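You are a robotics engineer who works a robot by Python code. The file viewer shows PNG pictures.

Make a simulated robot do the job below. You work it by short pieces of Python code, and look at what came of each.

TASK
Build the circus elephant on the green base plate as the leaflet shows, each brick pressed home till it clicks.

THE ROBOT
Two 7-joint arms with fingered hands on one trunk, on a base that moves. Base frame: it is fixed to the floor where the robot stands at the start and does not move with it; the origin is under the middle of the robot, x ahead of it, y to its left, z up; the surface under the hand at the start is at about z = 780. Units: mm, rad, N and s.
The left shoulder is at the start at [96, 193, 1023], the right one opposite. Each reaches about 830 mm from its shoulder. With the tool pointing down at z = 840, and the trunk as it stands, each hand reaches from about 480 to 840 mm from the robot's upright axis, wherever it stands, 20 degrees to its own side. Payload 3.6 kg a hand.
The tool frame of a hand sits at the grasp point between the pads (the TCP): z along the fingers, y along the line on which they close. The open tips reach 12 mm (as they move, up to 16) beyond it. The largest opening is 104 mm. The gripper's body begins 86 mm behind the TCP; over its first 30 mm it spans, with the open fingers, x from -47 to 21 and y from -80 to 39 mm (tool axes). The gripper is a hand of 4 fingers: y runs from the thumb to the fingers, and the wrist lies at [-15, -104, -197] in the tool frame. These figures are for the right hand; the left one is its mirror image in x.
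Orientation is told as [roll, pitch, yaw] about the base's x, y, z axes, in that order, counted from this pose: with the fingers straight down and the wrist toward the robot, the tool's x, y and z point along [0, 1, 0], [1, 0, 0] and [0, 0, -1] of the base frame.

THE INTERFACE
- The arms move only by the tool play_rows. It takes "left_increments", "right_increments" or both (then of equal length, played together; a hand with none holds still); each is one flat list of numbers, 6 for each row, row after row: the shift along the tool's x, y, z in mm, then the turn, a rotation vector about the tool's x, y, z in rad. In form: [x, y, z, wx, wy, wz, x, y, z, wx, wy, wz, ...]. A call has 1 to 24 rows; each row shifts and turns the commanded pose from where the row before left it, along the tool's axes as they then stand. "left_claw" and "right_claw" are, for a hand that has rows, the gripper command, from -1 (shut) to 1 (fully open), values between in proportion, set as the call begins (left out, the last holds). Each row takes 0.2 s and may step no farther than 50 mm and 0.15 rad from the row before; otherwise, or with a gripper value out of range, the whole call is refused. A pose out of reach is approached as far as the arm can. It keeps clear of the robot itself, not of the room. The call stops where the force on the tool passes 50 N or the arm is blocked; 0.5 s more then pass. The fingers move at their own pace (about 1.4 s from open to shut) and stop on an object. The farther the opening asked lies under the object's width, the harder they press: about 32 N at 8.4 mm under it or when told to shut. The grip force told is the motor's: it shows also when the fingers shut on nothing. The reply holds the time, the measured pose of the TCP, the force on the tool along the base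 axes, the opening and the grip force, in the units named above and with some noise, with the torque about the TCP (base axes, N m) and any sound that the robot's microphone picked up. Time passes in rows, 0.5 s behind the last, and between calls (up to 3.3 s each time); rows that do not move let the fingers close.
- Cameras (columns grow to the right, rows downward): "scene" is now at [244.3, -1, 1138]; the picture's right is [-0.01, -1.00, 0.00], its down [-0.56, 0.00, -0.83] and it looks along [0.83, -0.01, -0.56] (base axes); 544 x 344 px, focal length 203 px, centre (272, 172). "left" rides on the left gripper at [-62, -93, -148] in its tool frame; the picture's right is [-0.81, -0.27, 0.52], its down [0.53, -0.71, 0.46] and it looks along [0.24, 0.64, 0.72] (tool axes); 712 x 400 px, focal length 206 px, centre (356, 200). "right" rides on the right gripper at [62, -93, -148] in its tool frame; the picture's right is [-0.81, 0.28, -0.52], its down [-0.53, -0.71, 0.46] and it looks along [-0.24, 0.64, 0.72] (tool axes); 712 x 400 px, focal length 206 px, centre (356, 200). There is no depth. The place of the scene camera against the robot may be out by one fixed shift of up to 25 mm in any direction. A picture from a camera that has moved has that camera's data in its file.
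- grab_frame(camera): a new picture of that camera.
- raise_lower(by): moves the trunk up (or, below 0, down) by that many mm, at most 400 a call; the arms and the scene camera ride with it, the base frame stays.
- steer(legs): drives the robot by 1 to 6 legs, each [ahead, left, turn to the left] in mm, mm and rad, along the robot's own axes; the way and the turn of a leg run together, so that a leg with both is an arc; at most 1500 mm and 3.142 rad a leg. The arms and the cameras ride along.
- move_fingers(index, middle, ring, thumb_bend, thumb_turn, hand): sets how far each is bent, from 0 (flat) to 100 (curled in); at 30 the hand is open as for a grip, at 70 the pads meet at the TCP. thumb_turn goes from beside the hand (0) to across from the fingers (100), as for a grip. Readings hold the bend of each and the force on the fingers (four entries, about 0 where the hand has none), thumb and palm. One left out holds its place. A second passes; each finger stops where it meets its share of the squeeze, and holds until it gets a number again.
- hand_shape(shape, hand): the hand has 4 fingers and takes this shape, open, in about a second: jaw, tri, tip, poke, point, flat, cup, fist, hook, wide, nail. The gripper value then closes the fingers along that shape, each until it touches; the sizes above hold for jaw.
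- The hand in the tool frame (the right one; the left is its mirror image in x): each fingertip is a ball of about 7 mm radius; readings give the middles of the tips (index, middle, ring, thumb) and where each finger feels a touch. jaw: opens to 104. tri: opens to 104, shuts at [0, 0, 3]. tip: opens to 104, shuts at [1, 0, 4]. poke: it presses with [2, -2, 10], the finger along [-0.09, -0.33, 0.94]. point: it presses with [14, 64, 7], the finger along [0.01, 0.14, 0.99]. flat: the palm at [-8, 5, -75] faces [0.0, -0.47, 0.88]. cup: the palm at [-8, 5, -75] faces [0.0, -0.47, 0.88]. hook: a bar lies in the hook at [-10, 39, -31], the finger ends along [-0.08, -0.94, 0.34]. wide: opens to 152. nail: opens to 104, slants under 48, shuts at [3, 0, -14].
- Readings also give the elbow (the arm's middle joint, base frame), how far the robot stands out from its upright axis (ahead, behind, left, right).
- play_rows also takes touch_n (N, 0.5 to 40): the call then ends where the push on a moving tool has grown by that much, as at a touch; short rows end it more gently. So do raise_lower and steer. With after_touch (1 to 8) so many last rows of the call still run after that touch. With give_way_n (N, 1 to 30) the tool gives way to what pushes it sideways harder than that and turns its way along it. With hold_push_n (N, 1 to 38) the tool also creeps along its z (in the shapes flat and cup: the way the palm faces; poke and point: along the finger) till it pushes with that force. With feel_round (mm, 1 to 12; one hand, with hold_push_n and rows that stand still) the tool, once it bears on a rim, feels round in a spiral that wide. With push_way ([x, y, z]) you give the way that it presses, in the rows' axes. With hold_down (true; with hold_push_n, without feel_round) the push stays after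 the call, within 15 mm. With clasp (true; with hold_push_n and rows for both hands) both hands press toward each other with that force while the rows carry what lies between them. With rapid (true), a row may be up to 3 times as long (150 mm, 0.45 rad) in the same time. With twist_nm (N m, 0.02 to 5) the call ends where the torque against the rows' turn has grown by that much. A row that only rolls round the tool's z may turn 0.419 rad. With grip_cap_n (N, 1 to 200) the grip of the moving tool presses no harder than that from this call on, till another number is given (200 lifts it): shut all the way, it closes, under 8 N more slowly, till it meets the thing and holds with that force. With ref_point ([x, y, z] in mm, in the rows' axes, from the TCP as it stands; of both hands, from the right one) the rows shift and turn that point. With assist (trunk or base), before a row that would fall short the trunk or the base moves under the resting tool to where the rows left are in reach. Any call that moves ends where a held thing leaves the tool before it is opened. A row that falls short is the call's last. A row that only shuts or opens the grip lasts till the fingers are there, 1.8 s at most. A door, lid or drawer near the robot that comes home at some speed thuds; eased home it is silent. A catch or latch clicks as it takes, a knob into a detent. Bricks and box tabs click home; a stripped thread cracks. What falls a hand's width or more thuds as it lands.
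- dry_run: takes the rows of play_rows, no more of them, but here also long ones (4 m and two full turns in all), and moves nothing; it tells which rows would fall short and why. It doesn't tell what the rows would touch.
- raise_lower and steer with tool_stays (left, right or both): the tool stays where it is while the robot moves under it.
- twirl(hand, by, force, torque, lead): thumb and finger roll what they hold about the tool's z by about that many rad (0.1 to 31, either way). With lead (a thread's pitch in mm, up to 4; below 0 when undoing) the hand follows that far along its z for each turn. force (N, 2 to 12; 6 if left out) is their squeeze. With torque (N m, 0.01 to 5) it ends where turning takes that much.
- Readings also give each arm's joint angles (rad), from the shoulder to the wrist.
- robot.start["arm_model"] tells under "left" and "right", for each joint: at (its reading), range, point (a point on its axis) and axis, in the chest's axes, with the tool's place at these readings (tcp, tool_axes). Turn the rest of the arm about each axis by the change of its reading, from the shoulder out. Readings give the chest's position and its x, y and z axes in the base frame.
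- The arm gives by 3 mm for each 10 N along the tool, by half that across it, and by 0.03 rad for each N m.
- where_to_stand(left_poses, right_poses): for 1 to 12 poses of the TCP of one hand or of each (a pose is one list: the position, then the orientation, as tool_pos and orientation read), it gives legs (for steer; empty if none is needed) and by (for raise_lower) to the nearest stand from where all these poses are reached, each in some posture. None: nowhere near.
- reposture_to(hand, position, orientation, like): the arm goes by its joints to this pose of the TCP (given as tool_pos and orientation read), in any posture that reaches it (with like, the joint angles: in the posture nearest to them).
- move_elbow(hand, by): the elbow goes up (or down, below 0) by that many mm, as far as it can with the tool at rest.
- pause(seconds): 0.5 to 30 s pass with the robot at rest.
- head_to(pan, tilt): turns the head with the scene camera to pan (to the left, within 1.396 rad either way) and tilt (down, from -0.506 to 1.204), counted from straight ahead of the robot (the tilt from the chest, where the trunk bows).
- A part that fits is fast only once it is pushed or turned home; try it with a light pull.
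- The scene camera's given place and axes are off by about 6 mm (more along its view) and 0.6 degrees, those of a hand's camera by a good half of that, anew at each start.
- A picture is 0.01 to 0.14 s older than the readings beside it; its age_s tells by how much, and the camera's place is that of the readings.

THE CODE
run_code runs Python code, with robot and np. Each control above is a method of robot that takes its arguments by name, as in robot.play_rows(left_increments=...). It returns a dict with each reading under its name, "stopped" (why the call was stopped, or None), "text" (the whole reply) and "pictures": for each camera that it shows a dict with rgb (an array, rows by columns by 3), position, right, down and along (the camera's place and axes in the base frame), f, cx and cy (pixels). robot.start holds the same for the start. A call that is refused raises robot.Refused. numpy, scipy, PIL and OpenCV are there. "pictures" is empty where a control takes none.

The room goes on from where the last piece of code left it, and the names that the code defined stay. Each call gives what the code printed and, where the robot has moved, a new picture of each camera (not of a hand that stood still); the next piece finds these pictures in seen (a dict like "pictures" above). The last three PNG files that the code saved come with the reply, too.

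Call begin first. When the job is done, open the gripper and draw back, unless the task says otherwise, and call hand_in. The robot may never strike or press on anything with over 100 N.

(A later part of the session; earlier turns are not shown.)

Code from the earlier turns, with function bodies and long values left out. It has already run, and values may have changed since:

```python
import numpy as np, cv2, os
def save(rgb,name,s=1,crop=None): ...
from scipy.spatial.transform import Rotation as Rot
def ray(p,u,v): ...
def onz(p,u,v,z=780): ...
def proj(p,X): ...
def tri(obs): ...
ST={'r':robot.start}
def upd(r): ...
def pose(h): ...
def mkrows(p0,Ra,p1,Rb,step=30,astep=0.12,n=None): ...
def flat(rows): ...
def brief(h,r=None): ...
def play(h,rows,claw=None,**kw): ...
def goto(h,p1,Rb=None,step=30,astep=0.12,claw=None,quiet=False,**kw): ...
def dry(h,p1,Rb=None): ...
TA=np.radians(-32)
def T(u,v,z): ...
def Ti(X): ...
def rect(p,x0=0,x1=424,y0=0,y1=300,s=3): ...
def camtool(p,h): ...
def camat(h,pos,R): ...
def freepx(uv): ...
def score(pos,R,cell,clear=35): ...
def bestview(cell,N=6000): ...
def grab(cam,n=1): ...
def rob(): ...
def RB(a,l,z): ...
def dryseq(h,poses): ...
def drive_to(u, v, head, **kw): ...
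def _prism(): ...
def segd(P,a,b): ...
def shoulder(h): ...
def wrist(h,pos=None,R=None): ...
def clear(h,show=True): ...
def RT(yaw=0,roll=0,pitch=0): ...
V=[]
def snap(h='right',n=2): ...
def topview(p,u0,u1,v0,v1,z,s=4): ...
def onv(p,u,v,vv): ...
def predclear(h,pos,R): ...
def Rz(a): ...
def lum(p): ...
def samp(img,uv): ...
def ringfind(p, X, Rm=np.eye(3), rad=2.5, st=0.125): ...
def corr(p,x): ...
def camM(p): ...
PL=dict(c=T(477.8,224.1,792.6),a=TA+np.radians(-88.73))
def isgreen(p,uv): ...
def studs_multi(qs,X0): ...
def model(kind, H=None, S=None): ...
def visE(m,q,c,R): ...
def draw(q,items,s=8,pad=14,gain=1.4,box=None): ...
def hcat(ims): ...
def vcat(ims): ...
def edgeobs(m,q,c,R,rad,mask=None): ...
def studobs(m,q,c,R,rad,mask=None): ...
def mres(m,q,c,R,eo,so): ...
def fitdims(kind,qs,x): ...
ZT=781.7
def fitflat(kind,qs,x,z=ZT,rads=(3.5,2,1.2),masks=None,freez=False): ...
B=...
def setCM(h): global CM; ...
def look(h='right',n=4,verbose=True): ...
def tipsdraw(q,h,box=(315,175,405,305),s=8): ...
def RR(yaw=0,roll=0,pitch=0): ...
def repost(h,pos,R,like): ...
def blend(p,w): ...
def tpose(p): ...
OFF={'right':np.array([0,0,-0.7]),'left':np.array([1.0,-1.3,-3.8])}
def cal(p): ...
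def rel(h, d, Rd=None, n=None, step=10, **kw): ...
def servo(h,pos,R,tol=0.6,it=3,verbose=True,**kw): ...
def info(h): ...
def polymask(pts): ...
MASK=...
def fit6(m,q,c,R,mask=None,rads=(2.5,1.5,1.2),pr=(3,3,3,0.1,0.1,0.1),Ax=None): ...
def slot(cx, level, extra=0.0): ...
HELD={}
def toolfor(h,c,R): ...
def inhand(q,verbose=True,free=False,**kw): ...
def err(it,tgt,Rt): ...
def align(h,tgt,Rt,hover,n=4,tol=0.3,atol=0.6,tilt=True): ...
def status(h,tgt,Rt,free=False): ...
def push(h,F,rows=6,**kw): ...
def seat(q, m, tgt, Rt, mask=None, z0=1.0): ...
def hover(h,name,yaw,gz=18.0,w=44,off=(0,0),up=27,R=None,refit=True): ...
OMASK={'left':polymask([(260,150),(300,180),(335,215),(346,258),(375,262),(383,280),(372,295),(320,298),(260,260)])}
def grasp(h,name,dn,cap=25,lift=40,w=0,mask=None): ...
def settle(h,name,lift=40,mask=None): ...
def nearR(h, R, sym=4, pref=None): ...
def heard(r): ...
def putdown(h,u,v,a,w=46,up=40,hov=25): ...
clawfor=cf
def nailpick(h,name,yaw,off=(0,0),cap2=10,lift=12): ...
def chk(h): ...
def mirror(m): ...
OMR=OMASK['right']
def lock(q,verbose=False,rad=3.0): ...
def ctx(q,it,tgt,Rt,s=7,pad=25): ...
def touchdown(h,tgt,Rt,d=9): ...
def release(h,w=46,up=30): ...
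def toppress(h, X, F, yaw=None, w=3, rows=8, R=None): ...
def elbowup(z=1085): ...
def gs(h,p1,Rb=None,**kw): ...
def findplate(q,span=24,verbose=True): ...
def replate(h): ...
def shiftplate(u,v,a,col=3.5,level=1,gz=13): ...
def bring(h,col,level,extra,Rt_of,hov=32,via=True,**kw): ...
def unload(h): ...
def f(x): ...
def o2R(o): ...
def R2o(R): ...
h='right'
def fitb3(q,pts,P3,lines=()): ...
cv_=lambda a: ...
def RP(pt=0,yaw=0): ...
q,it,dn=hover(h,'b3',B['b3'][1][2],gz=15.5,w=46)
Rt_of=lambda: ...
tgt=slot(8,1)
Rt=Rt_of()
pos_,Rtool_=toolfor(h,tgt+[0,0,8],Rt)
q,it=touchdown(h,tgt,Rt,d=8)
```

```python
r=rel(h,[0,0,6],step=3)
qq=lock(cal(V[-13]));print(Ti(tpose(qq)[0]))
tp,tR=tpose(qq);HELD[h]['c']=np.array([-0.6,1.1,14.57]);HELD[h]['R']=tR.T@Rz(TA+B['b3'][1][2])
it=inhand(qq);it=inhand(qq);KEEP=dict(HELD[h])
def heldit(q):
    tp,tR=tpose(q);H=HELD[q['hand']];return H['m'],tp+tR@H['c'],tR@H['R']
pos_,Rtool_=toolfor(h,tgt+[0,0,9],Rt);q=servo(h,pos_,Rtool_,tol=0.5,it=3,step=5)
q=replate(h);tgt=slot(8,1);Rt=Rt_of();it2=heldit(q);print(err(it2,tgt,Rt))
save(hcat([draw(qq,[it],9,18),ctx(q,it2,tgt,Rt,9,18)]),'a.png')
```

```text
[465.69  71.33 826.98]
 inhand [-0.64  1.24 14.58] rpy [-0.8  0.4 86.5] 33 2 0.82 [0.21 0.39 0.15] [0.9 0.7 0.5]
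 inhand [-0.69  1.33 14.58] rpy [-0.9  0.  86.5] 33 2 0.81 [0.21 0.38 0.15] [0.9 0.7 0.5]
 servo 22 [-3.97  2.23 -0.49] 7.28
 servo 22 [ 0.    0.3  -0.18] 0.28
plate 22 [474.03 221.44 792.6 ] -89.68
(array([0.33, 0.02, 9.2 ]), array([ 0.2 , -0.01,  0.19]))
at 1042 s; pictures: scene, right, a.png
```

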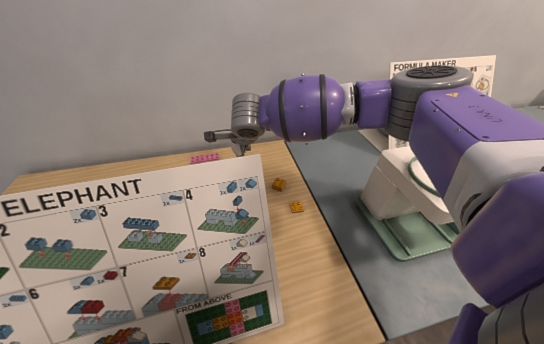

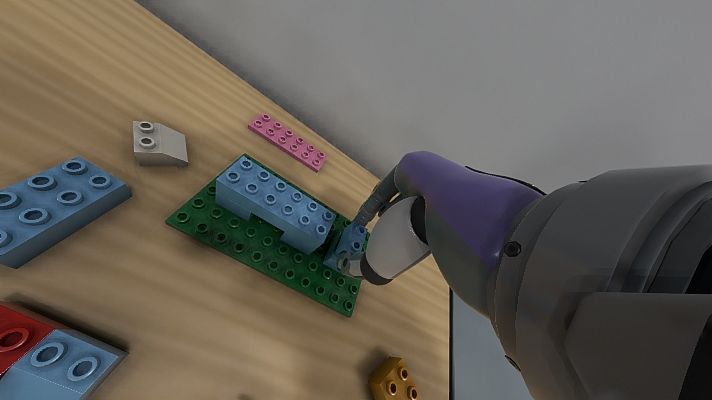

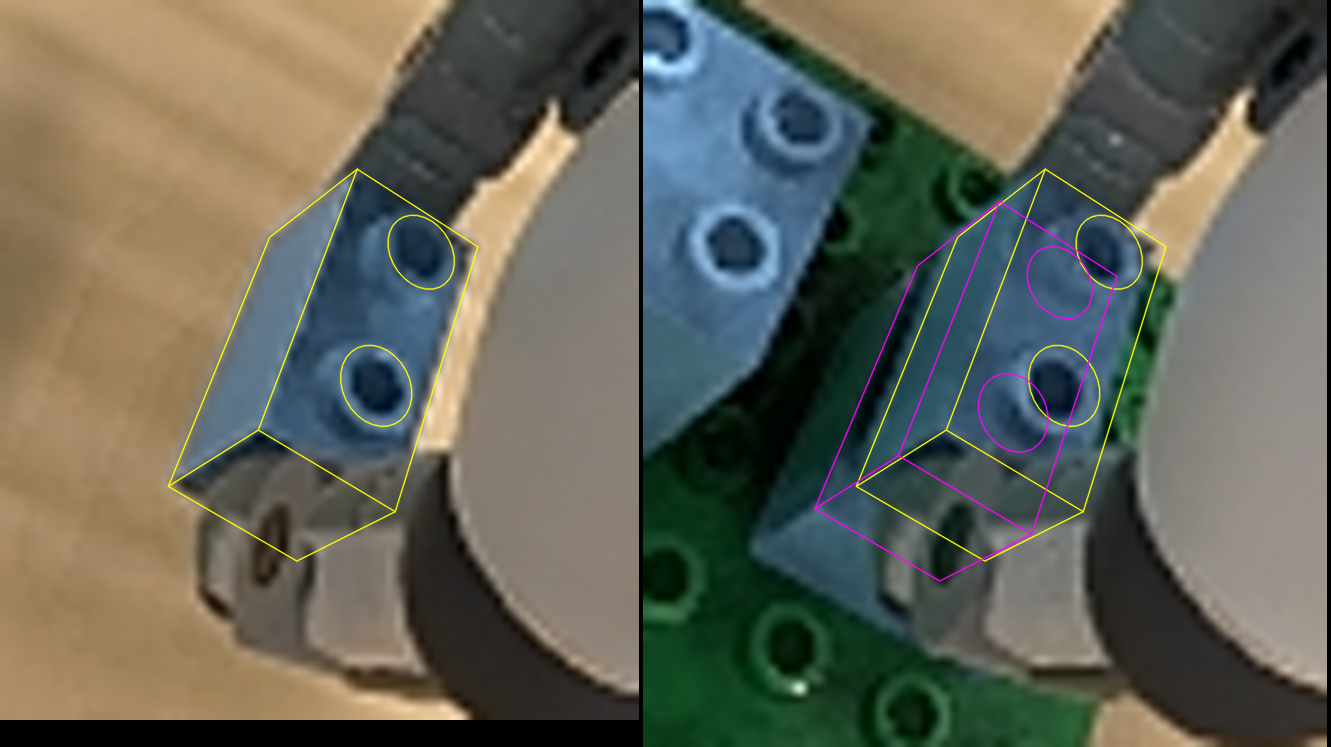

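```python
def rolled(q,deg,dx=0,yaw=0):
    tp,tR=tpose(q);H=KEEP;Rr=Rot.from_euler('yz',[deg,yaw],degrees=True).as_matrix();piv=np.array([0,0,3.5])
    return H['m'],tp+tR@(piv+Rr@(H['c']-piv)+[dx,0,0]),tR@Rr@H['R']
q=look(h,6)
box=(328,212,376,274)
save(hcat([draw(q,[(it2[0],T(5000,0,0),np.eye(3))],11,box=box,gain=2.5),draw(q,[rolled(q,-4,0.2)],11,box=box,gain=2.5),draw(q,[rolled(q,0,1.0)],11,box=box,gain=2.5)]),'a.png')
```

```text
lock 22 0.01 shift [-0.13 -0.07  0.23] [ 0.01 -0.01  0.02]
at 1043 s; pictures: scene, a.png
```

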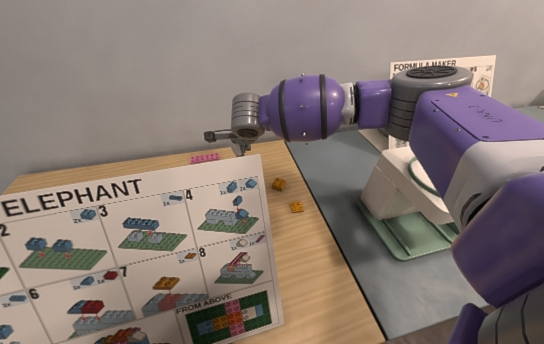

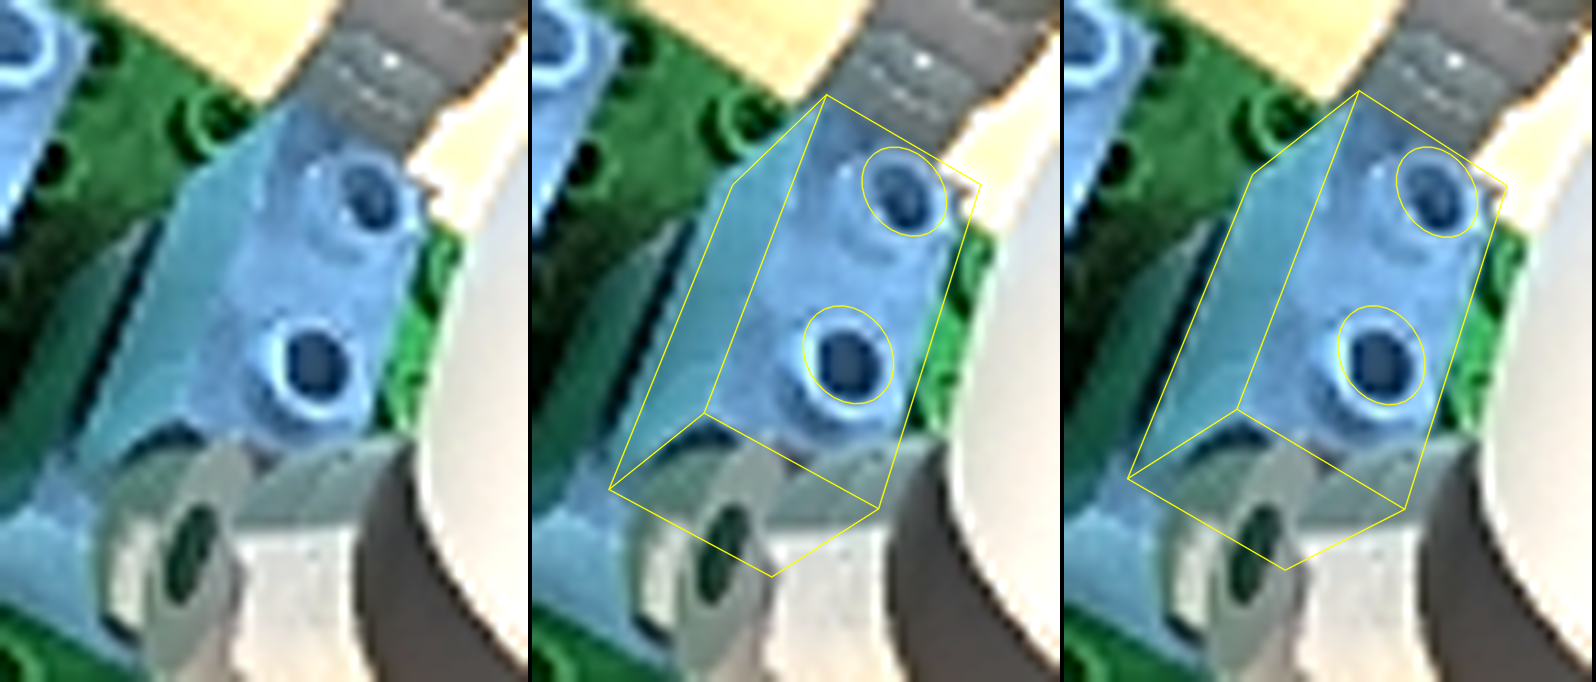

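```python
tp,tR=tpose(q);it=rolled(q,-1,0.85);HELD[h]['c'],HELD[h]['R']=tR.T@(it[1]-tp),tR.T@it[2]
def fine(h,tgt,Rt,hov,n=4,tol=0.3):
    for i in range(n+1):
        q=look(h,4,False);it=heldit(q);e,ea=err(it,tgt,Rt);print(' fine',q.get('n'),e.round(2),ea.round(1))
        if i==n or(np.abs(e[:2]).max()<tol and abs(e[2]-hov)<1.2 and np.abs(ea).max()<0.8): break
        tp,tR=tpose(q);Rd=Rt@it[2].T;d=(tgt+[0,0,hov]-Rd@(it[1]-tp))-tp
        r=rel(h,d*(1 if i==0 else 0.7),Rd,step=6)
    return q,it
q,it=fine(h,tgt,Rt,7)
r=rel(h,[0,0,-8],n=16,touch_n=2.5);print(r['stopped'] is not None,heard(r));info(h)
q=look(h,5);it=heldit(q);print(err(it,tgt,Rt))
save(hcat([draw(q,[it],11,box=box,gain=2.5),draw(q,[(it[0],tgt+[0,0,4],Rt),(model('slope'),slot(8.5,0),Rz(PL['a']))],11,box=box,gain=2.5)]),'a.png')
```

```text
fine 22 [-0.41  0.03  9.23] [ 0.2 -1.   0.2]
 fine 23 [ 0.05 -0.68  6.72] [-0.3 -0.1 -0.1]
 fine 22 [-0.77  0.55  6.76] [-0.3 -0.1 -0.1]
 fine 23 [0.5  0.69 6.6 ] [0.3 0.3 0.3]
 fine 23 [-0.47 -0.11  7.71] [ 0.1 -0.2 -0.1]
True []
right w 25.3 gf 20.3 ff [19.2, 0.0, 0.1, 0.1, 19.3, 0.1] F [0.3, -0.4, 1.3] tips [[0.9, 21.2, 4.5], [-9.2, -2.8, -58.0], [-24.6, -4.6, -66.1], [-0.1, -19.7, 3.1]] stop stopped in row 12 (right hand): the force on the tool changed by as much as was asked; the commanded pose now lies on the row's line, as far along as the tool got
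   > right_touch: [[0.9, 17.8, 4.2], -, -, [-0.3, -15.1, 3.4]]
   > stopped in row 12 (right hand): the force on the tool changed by as much as was asked; the commanded pose now lies on the row's line, as far along as the tool got
lock 22 0.03 shift [-0.94  0.27  0.09] [ 0.01  0.01 -0.05]
(array([-1.37, -0.94,  3.96]), array([ 0.13, -0.2 , -0.15]))
at 1051 s; pictures: scene, right, a.png
```

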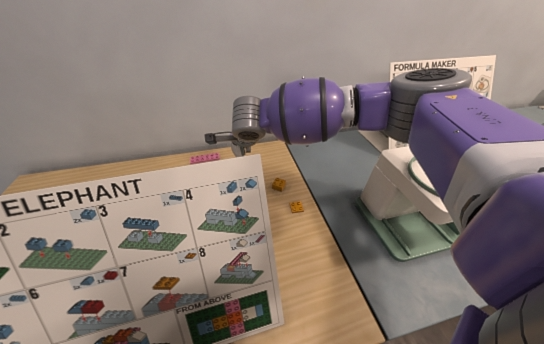

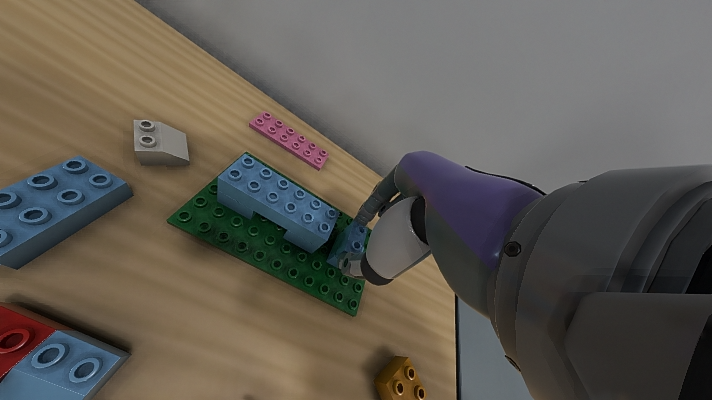

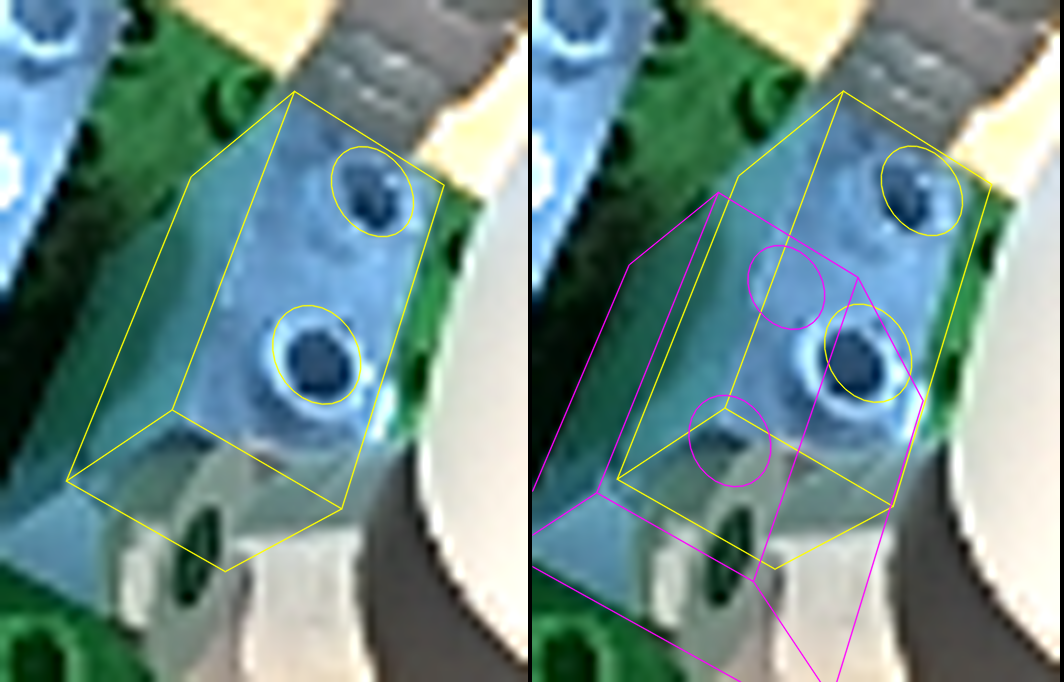

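```python
e_,ea_=err(it,tgt,Rt)
r=rel(h,Rz(PL['a'])@[-e_[0],-e_[1],0],n=3);q=look(h,4);it=heldit(q);print(err(it,tgt,Rt),r[h+'_wrist_force'])
r=push(h,14,rows=6,feel_round=2.5);print(heard(r))
q=look(h,5);it=heldit(q);print(err(it,tgt,Rt))
save(hcat([draw(q,[it],11,box=box,gain=2.5),draw(q,[(it[0],tgt,Rt),(model('slope'),slot(8.5,0),Rz(PL['a']))],11,box=box,gain=2.5)]),'a.png')
```

```text
lock 22 0.06 shift [-0.52 -0.02  0.77] [-0.01 -0.01 -0.04]
(array([0.49, 0.03, 3.97]), array([ 0.13, -0.18, -0.17])) [0.1, 0.0, -0.6]
right w 26.5 gf 20.4 ff [19.4, 0.1, 0.0, 0.1, 19.8, 0.0] F [0.5, 0.7, 4.0] tips [[0.9, 20.4, 3.6], [-9.2, -2.8, -58.0], [-24.6, -4.6, -66.1], [0.4, -19.9, 2.5]] stop stopped in row 6 (right hand): it sank and bears again, or is held from two sides; the commanded pose is now the measured one
   > right_touch: [[1.1, 17.5, 2.7], -, -, [-0.1, -15.1, 2.8]]
   > the right tool went since the first touch: [1.4, -0.4, -2.7]
   > heard: click
   > stopped in row 6 (right hand): it sank and bears again, or is held from two sides; the commanded pose is now the measured one
['heard: click']
lock 21 0.05 shift [-0.57  1.05 -0.07] [ 0.04 -0.02 -0.75]
(array([ 0.06,  1.21, -0.75]), array([ 0.04, -0.07, -1.12]))
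at 1056 s; pictures: scene, right, a.png
```

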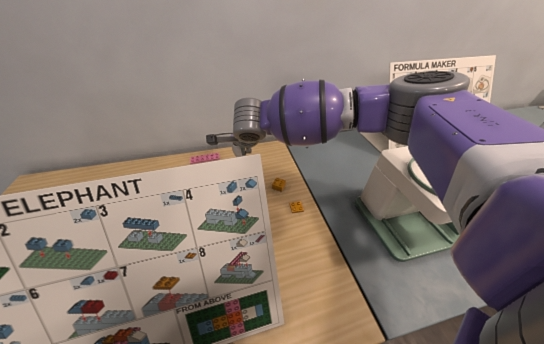

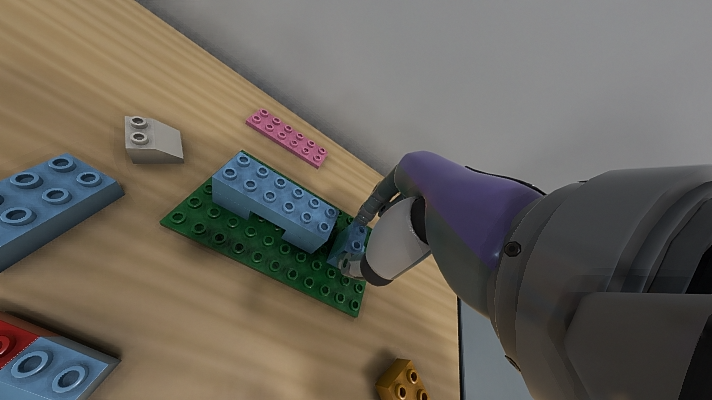

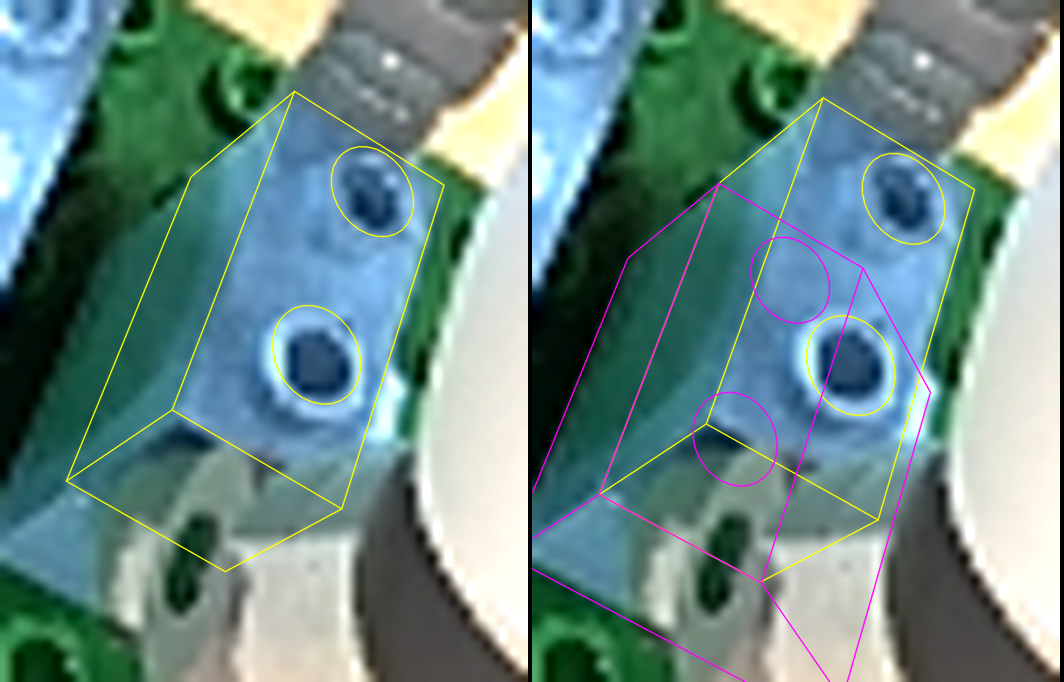

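```python
release(h,46,45)
upd(robot.hand_shape(shape='tri',hand='right'));r=play(h,[[0]*6]*5,claw=clawfor(46))
q=replate(h);it=seat(q,model((2,1,'H')),slot(8,1),Rt_of(),mask=OMR);a_=draw(q,[it],8,25)
r=gs(h,T(400,260,880)+OFF[h],RT(np.pi/2));q=look(h,4)
save(a_,'a.png');save(topview(q,280,600,100,420,ZT+19.2,3),'b.png')
```

```text
unloaded [-0.2  0.1 -0.4]
 released [] [] [-0.1, 0.5, 0.1]
plate 22 [474.76 221.67 792.6 ] -89.01
 seat 22 [-0.04  0.01  0.27] [ 0.2 -0.7  0.1] 30 2 0.53 sd z 0.69
sh [ -47.   54. 1107.] el [ 238.  -72. 1091.] wr [ 417.  155. 1075.] tcp [401.  258.8 878.1] {'leaf': [208, 156, 161, 114], 'mix': [166, 166, 323, 296]}
lock 15 0.04 shift [-0.17 -0.61  0.  ] [-0.03  0.02  0.16]
at 1071 s; pictures: scene, right, a.png, b.png
```

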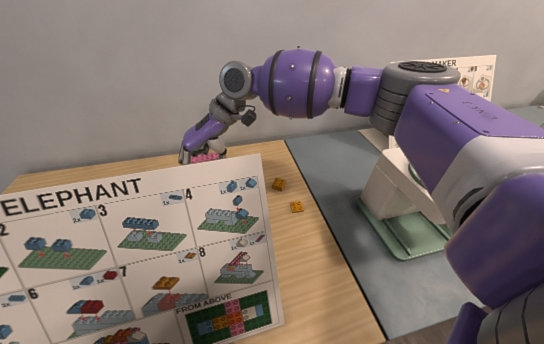

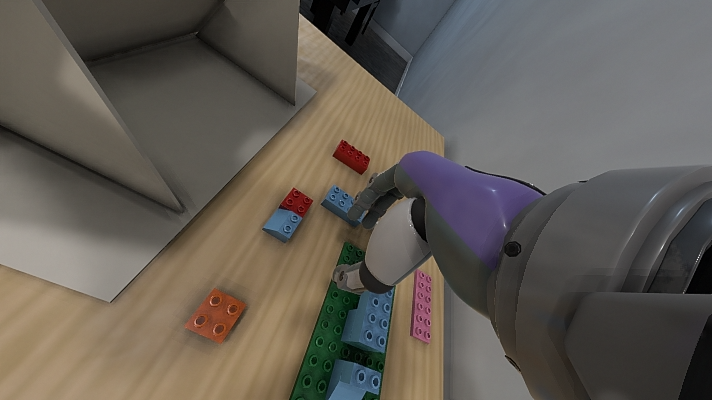

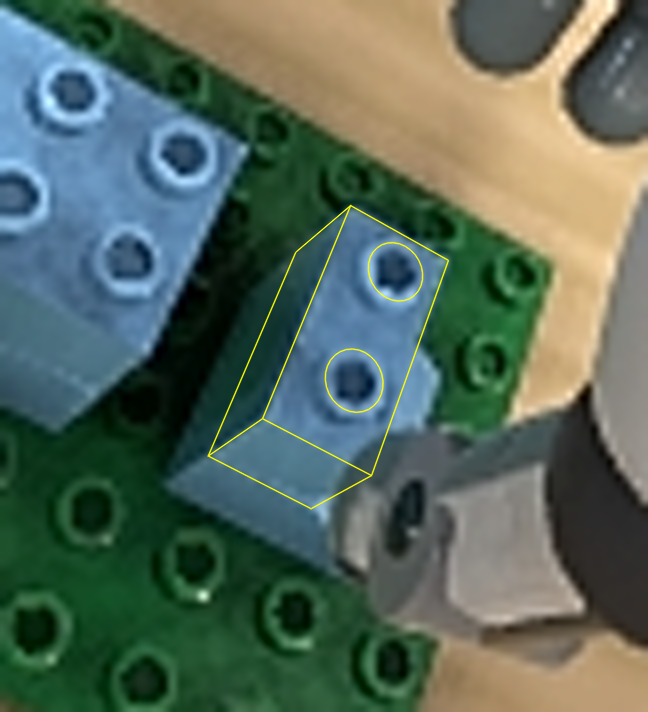

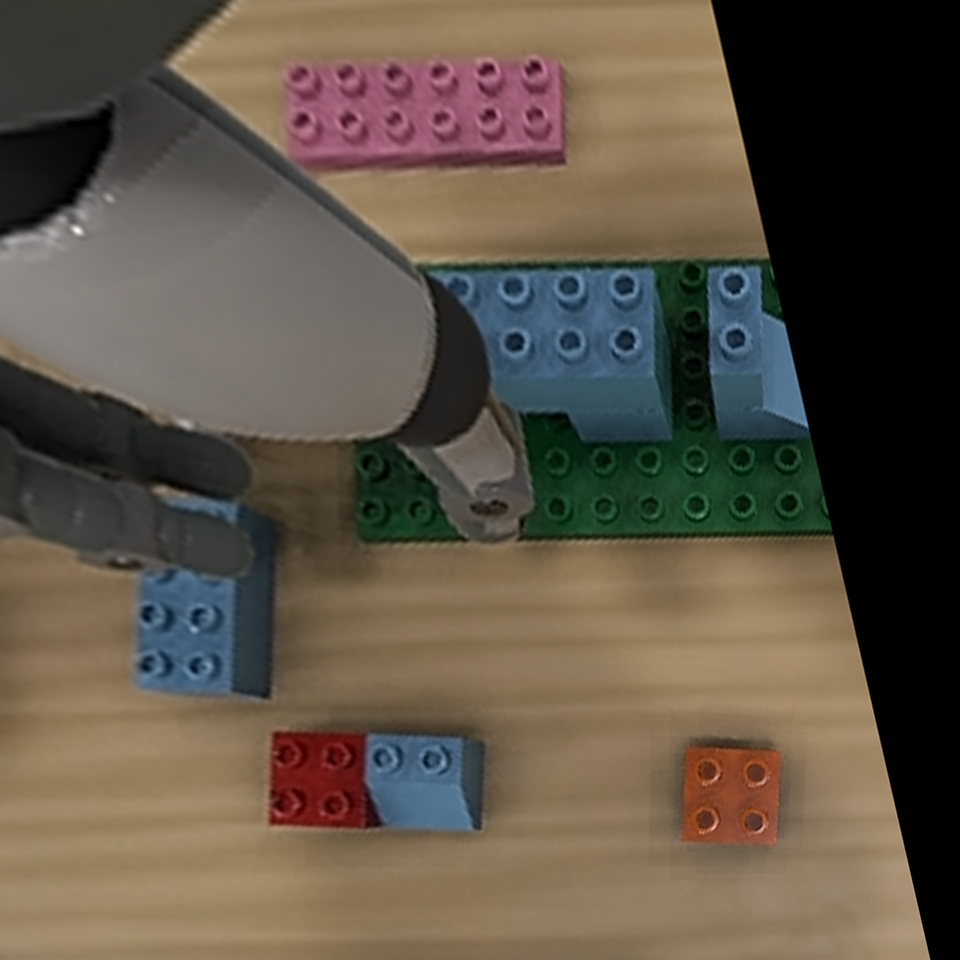

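```python
its=[]
for n_,x0_ in dict(b24=[403,357.5,-0.03],red=[340.5,314,1.55],b1=[339.5,282,3.12],orange=[335,176,-0.03]).items():
    x4,it=fitflat(B[n_][0],[q],x0_,masks=[OMASK[h]],rads=(3,2,1.2));B[n_]=(B[n_][0],x4[:3]);its.append(it);print(n_,x4[:2].round(1),np.degrees(x4[2]).round(1))
save(draw(q,its,4,10),'c.png')
q,it,dn=hover(h,'b24',B['b24'][1][2]+np.pi/2,gz=16.5,w=46)
save(draw(q,[it],7,25),'b.png')
```

```text
b24 [401.8 358. ] -1.7
red [340.1 313.9] 88.2
b1 [338.9 282.6] 177.4
orange [334.6 176.6] -2.4
sh [ -48.   54. 1110.] el [ 260.   10. 1073.] wr [ 413.  255. 1030.] tcp [402.6 357.4 832.6] {'leaf': [143, 109, 142, 117], 'mix': [189, 189, 396, 385]}
 hover 6 [402.  357.3] -2.1 [ 2.1 -0.1 -8.4] 0.6
 hover 6 [402. 357.] -2.0 [-1.5 -0.2  0.3] 0.3
 hover 6 [402.1 357.1] -2.2 [ 1.1 -0.4 -0.2] 0.2
at 1076 s; pictures: scene, right, c.png, b.png
```

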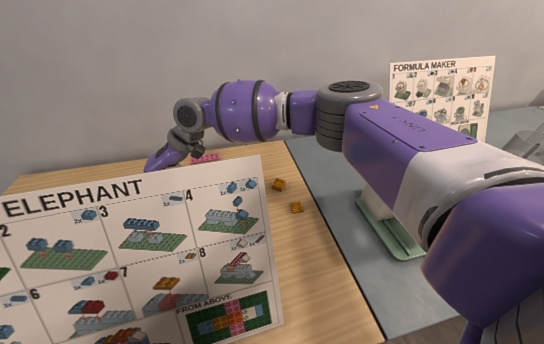

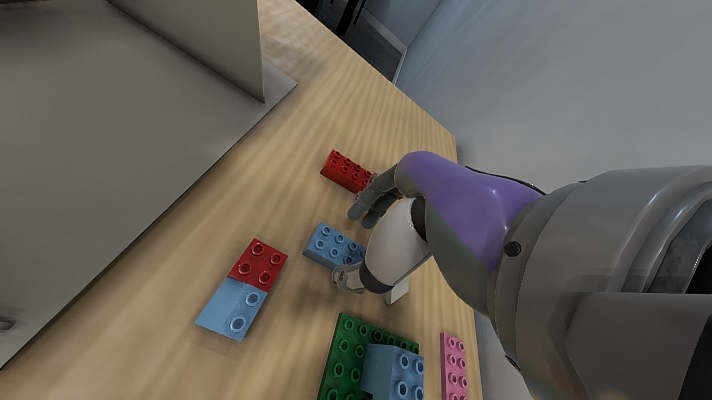

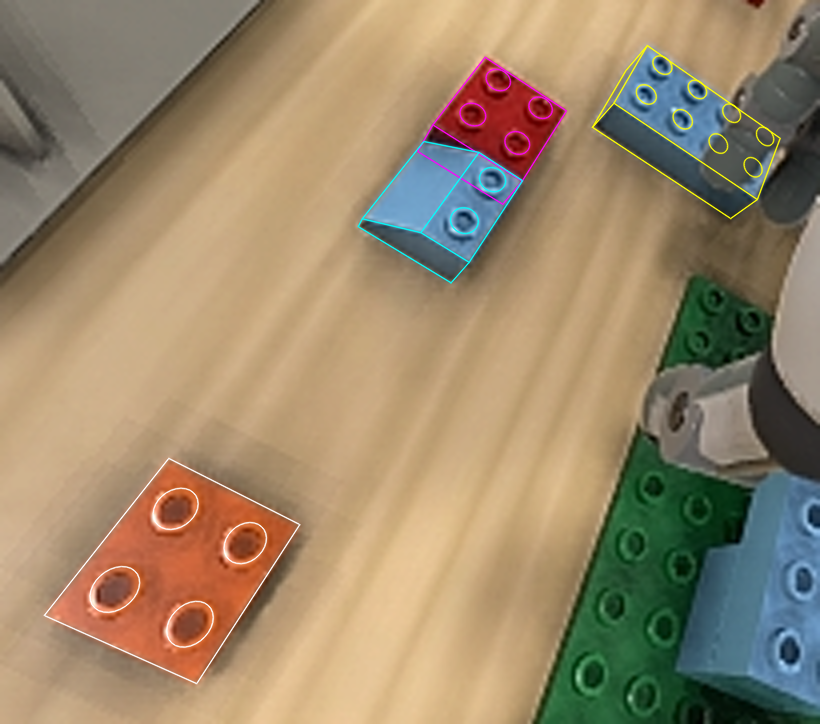

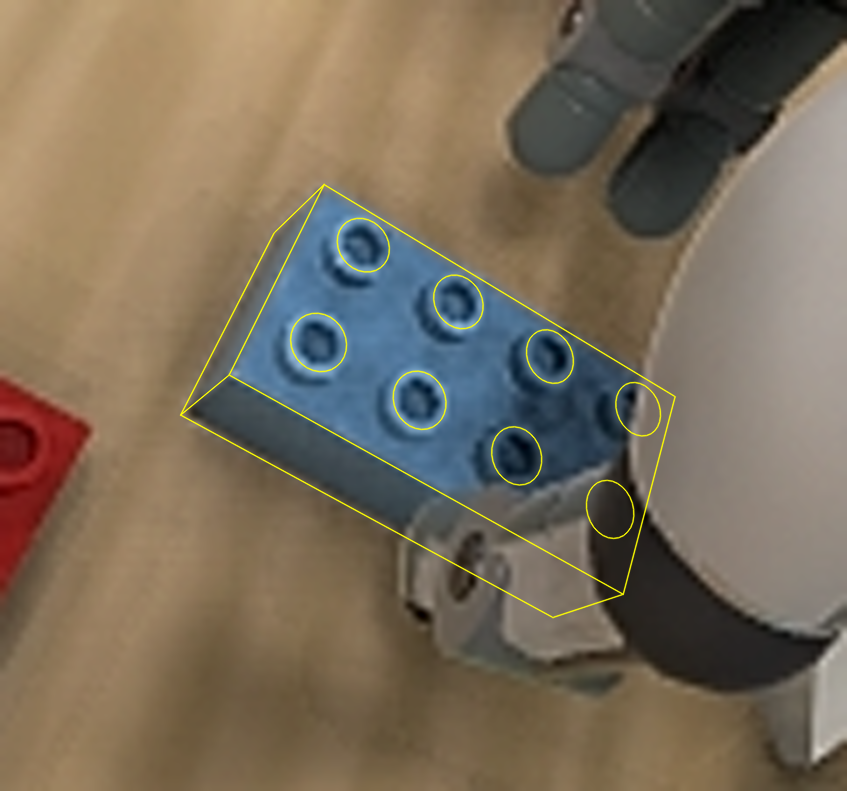

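```python
q=grasp(h,'b24',dn,cap=30,lift=45,mask=OMASK[h]);info(h);KEEP=dict(HELD[h])
```

```text
right w 23.2 gf 30.5 ff [14.5, 12.8, 0.0, 0.0, 27.1, 0.0] F [0.4, -0.2, 0.0] tips [[8.5, 19.4, 3.2], [-10.6, 19.5, 2.7], [-25.2, -7.1, -63.1], [0.4, -20.7, 2.6]] stop None
   > right_touch: [[7.6, 15.0, 4.4], [-9.7, 15.5, 2.6], -, [0.5, -17.4, 3.2]]
 expect [ 0.53 -0.11 16.76]
 inhand [-0.68 -1.23 16.8 ] rpy [ 0.6 -1.3 86.1] 46 5 0.67 [0.23 0.25 0.15] [0.5 0.5 0.4]
 inhand [-1.5  -0.36 18.15] rpy [ 0.6 -1.2 87.7] 46 4 0.43 [0.27 0.56 0.78] [0.5 0.6 0.4]
 inhand [-1.32 -1.21 16.8 ] rpy [ 0.4 -1.7 87.6] 47 4 0.52 [0.24 0.26 0.15] [0.5 0.5 0.4]
23.1 [14.2, 13.5, 0.0, 0.1, 27.6, 0.0]
right w 23.1 gf 30.4 ff [14.2, 13.5, 0.0, 0.1, 27.6, 0.0] F [0.6, 0.6, 0.5] tips [[8.5, 19.4, 3.2], [-10.6, 19.5, 2.7], [-25.3, -3.8, -66.9], [-1.0, -21.2, 3.4]] stop None
   > right_touch: [[8.1, 15.4, 4.3], [-9.9, 15.2, 3.8], -, [-0.4, -18.2, 2.9]]
at 1084 s; pictures: scene, right, a.png
```

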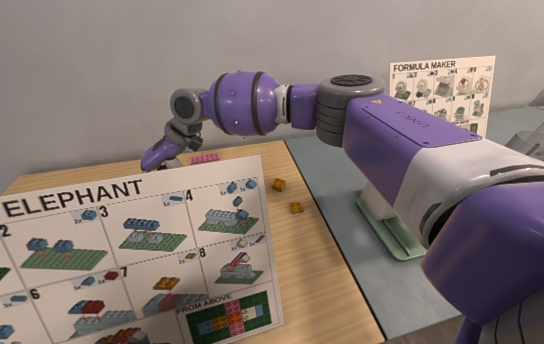

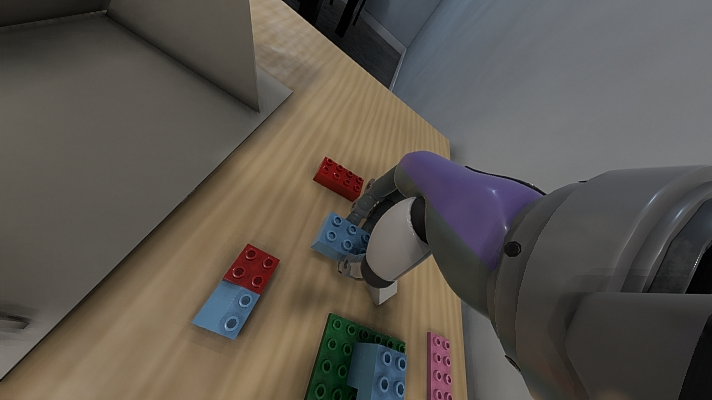

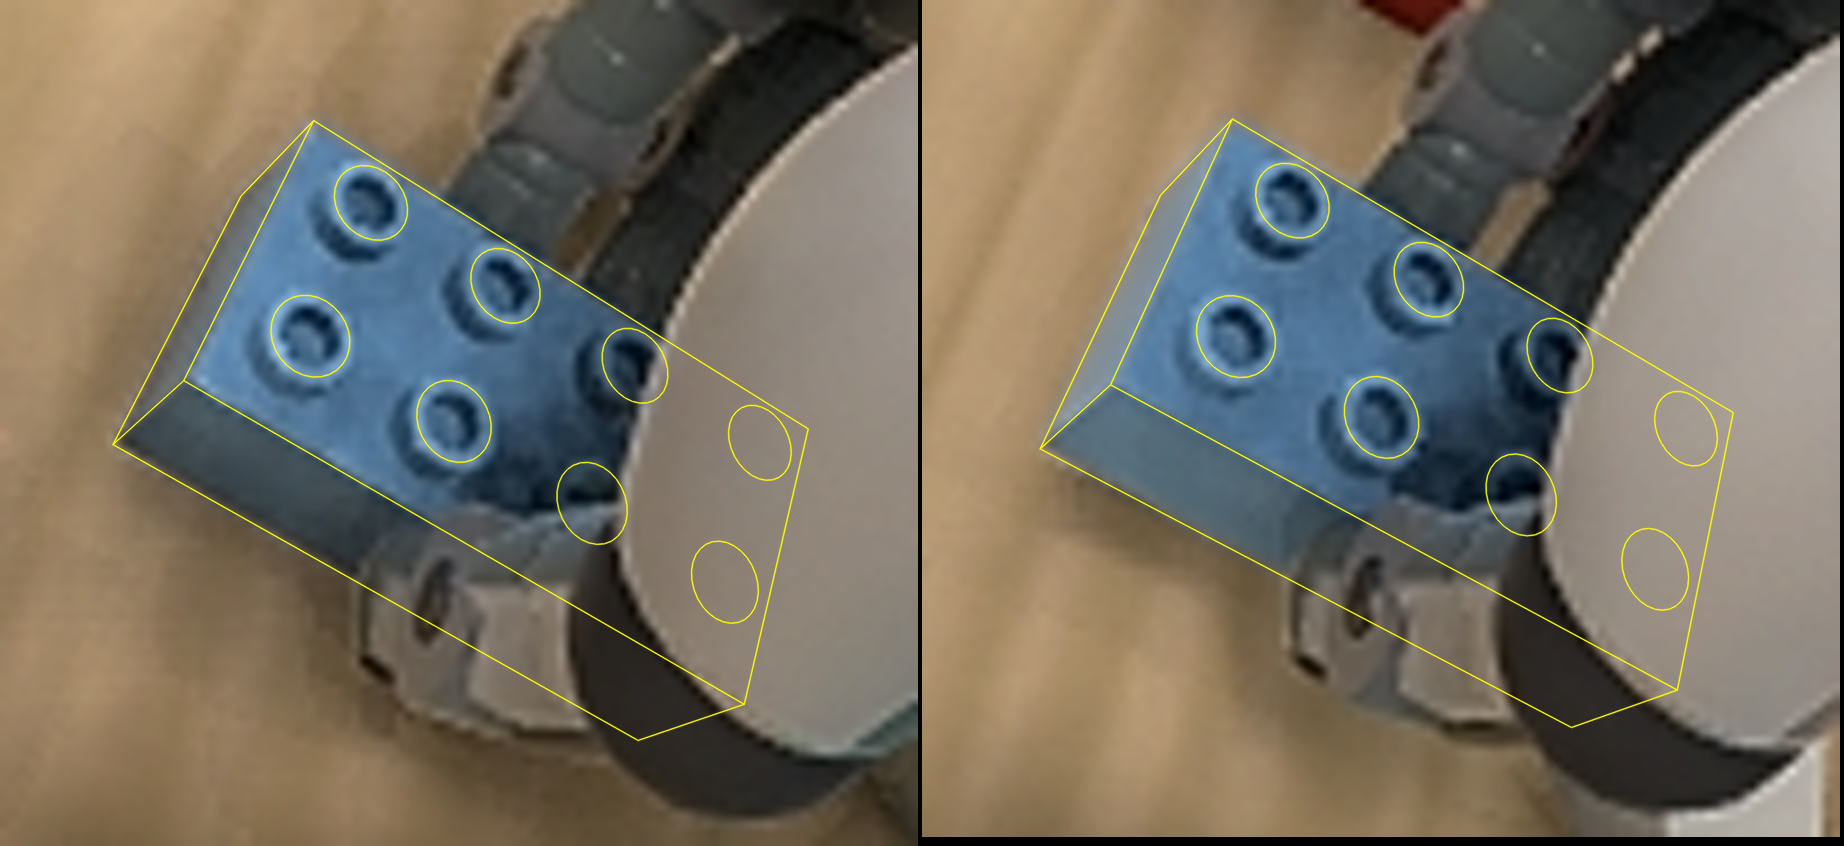

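```python
def refit(q,verbose=True,pr=(1,1,0.15,.025,.035,.03)):
    h=q['hand'];H=HELD[h];tp,tR=tpose(q)
    c,R,inf=fit6(H['m'],q,tp+tR@KEEP['c'],tR@KEEP['R'],H.get('mask',MASK[h]),rads=(2,1.3,1.2),pr=pr,Ax=tR)
    H['c'],H['R']=tR.T@(c-tp),tR.T@R
    if verbose: print(' refit',inf['x'][:3].round(2),np.degrees(inf['x'][3:]).round(1),inf['ne'],inf['ns'],round(inf['rms'],2))
    return H['m'],c,R
def bring2(h,col,level,extra,Rt_of,hov=30):
    pos,Rtool=toolfor(h,slot(col,level,extra)+[0,0,hov],Rt_of());print(Ti(pos).round(1),R2o(Rz(-TA)@Rtool).round(2),predclear(h,pos-[0,0,hov],Rtool))
    r=gs(h,pos+OFF[h],Rtool);chk(h)
    q=replate(h);Rt=Rt_of();tgt=slot(col,level,extra);refit(q)
    q,it=fine(h,tgt,Rt,7.5,n=2,tol=0.5);it=refit(q);print(err(it,tgt,Rt));return q,it,tgt,Rt
def down2(h,tgt,Rt,tol=0.55):
    q,it=fine(h,tgt,Rt,7,n=2,tol=0.5)
    r=rel(h,[0,0,-8],n=16,touch_n=2.5);print(' touch',r['stopped'] is not None,heard(r))
    for i in range(3):
        q=look(h,4,False);it=heldit(q);e,ea=err(it,tgt,Rt);print(' at',e.round(2),ea.round(1),ST['r'][h+'_wrist_force'])
        if np.abs(e[:2]).max()<tol or i==2 or e[2]<2: break
        r=rel(h,Rz(PL['a'])@[-e[0],-e[1],0]*0.8,n=3)
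    return q,it
r=rel(h,[0,0,32],step=8)
Rt_of=lambda:Rz(PL['a'])
q,it,tgt,Rt=bring2(h,6.5,2,0,Rt_of)
save(ctx(q,it,tgt,Rt,8,22),'a.png')
```

```text
[476.5 198.4 873.2] [0.03 0.01 0.  ] {'el': array([ 241.,  -70., 1109.]), 'D': 444, 'leaf': [210, 123, 151, 161], 'mix': [184, 183]}
sh [ -47.   54. 1111.] el [ 236.  -76. 1106.] wr [ 374.  176. 1070.] tcp [476.5 198.5 873.2] {'leaf': [214, 127, 152, 159], 'mix': [180, 180, 322, 390]}
 grip 23.1 [14.2, 13.5, 0.0, 0.1, 27.5, 0.1] []
plate 21 [474.77 221.32 792.6 ] -89.0
 refit [ 0.04 -0.08  0.03] [ 0.   0.6 -0.4] 43 4 0.62
 fine 21 [-0.84 -0.7  30.17] [-0.1  0.6  0.6]
 fine 21 [-0.06  1.06  7.56] [0.2 0.  0.1]
 fine 23 [0.02 0.07 7.48] [-0.3  0.2 -0.4]
 refit [ 0.03 -0.09  0.04] [-0.1  0.6 -0.3] 41 4 0.61
(array([0.02, 0.06, 7.47]), array([-0.13,  0.19, -0.54]))
at 1093 s; pictures: scene, right, a.png
```

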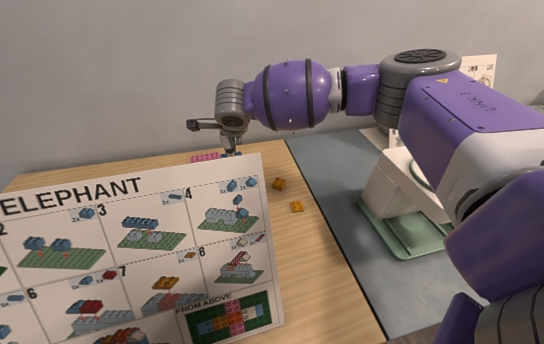

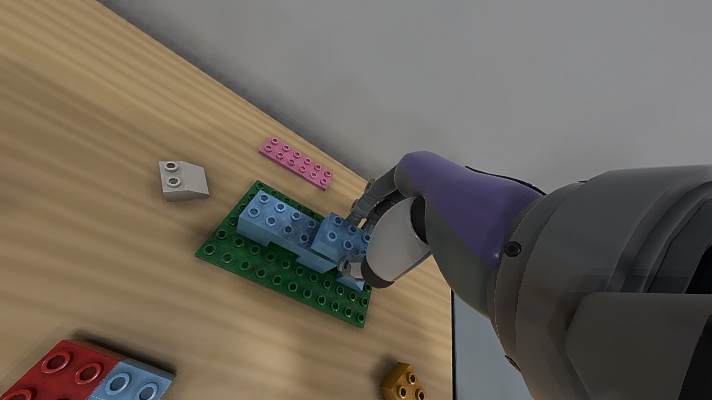

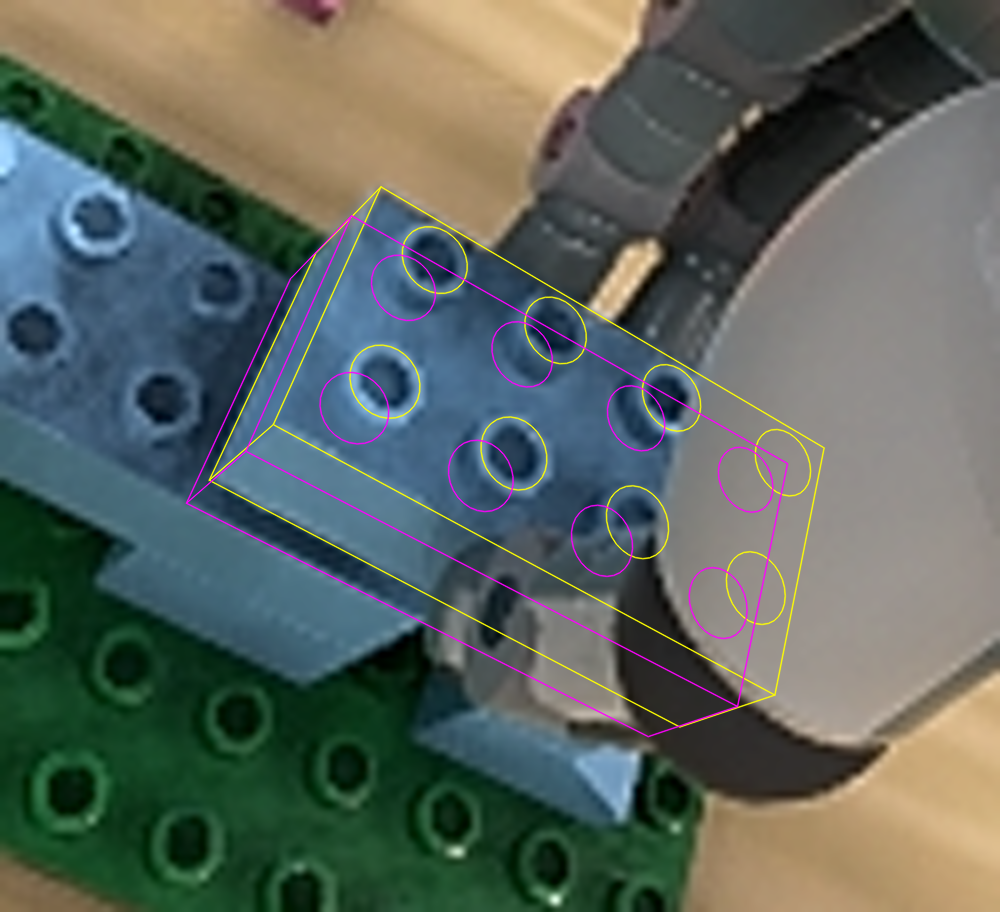

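```python
q,it=down2(h,tgt,Rt)
r=push(h,25,rows=6,feel_round=2.5);print(heard(r))
q=look(h,5);it=refit(q);print(err(it,tgt,Rt))
save(ctx(q,it,tgt,Rt,8,22),'a.png')
```

```text
fine 23 [0.04 0.06 7.46] [-0.1  0.2 -0.5]
 touch True []
 at [-0.19  0.16  3.75] [-0.1  0.2 -0.5] [0.0, -0.2, 0.8]
right w 22.2 gf 30.3 ff [16.2, 12.8, 0.0, 0.0, 29.4, 0.0] F [-0.6, -0.5, 1.7] tips [[9.8, 18.0, 3.5], [-8.6, 19.1, 3.2], [-25.3, -3.8, -66.9], [-0.2, -22.0, 3.0]] stop None
   > right_touch: [[8.5, 14.7, 4.2], [-9.6, 14.9, 2.7], -, [0.3, -17.0, 3.5]]
   > the right tool went since the first touch: [1.0, 0.6, 0.1]
[]
lock 22 0.01 shift [-0.71 -1.65  0.41] [-0.05  0.04  0.26]
 refit [ 1.24 -0.47  0.04] [-0.2  0.4 -0.2] 42 6 1.03
(array([0.08, 0.08, 3.29]), array([ 0.07, -0.51, -0.28]))
at 1115 s; pictures: scene, right, a.png
```

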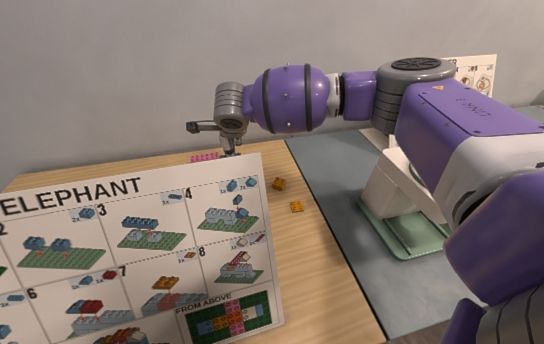

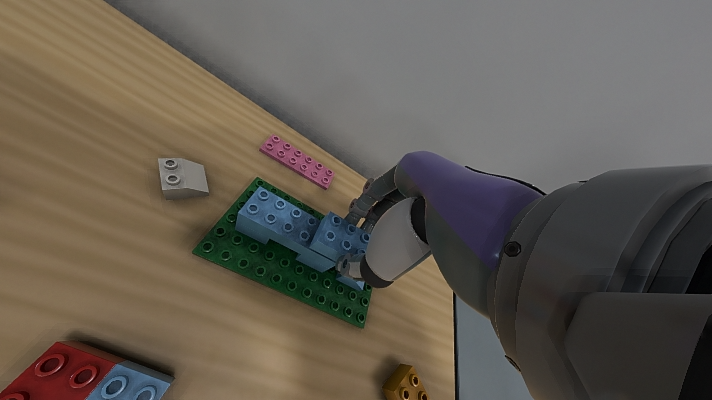

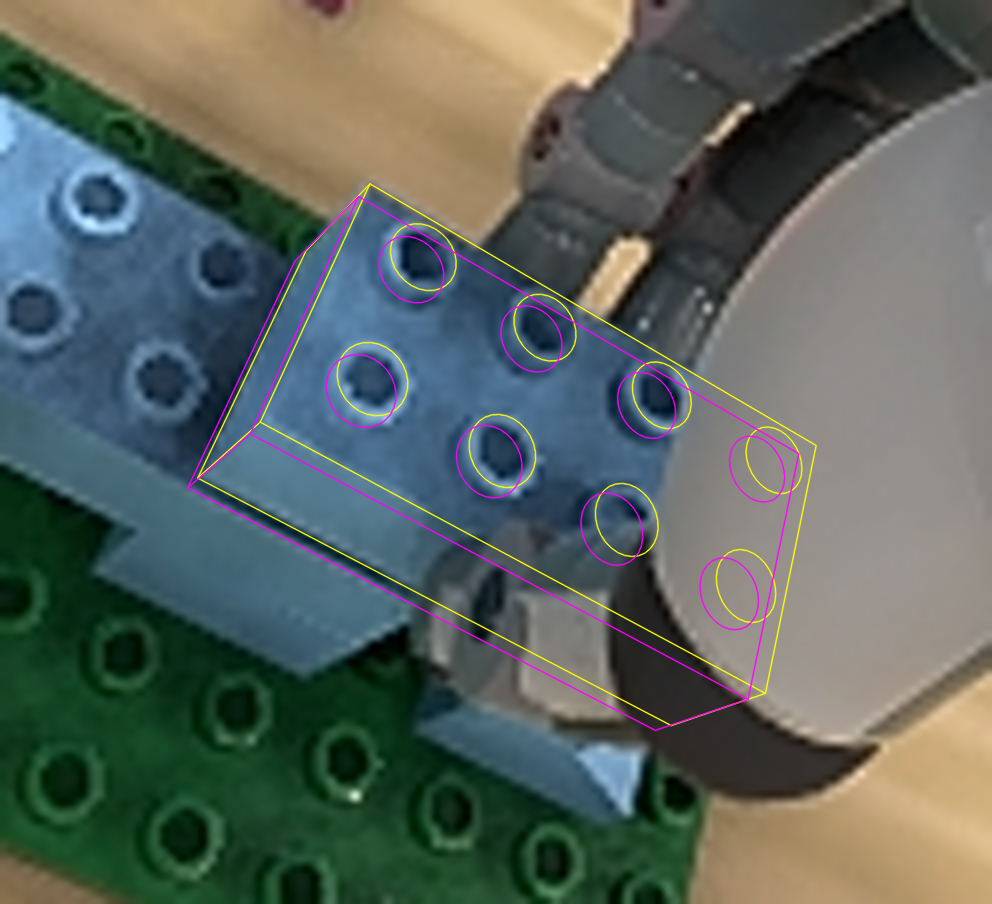

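```python
KEEP=dict(HELD[h])
r=push(h,26,rows=7);print(heard(r))
q=look(h,5);it=seat(q,HELD[h]['m'],tgt,Rt,mask=OMR,z0=1.5)
save(ctx(q,it,tgt,Rt,8,22),'a.png')
```

```text
right w 22.7 gf 30.5 ff [15.4, 13.2, 0.0, 0.1, 32.8, 0.0] F [-5.4, -0.5, 24.5] tips [[8.9, 16.7, 3.7], [-10.2, 17.6, 1.7], [-25.3, -3.8, -66.9], [0.3, -22.5, 3.4]] stop None
   > right_touch: [[8.7, 12.5, 2.7], [-9.5, 13.9, 2.1], -, [0.2, -17.7, 2.7]]
   > heard: click
['heard: click']
lock 22 0.06 shift [-0.63 -2.65  0.78] [-0.08  0.05  0.26]
 seat 22 [-0.04  0.02  0.21] [ 0.6 -0.7 -0.2] 36 4 0.59 sd z 0.42
at 1117 s; pictures: scene, right, a.png
```

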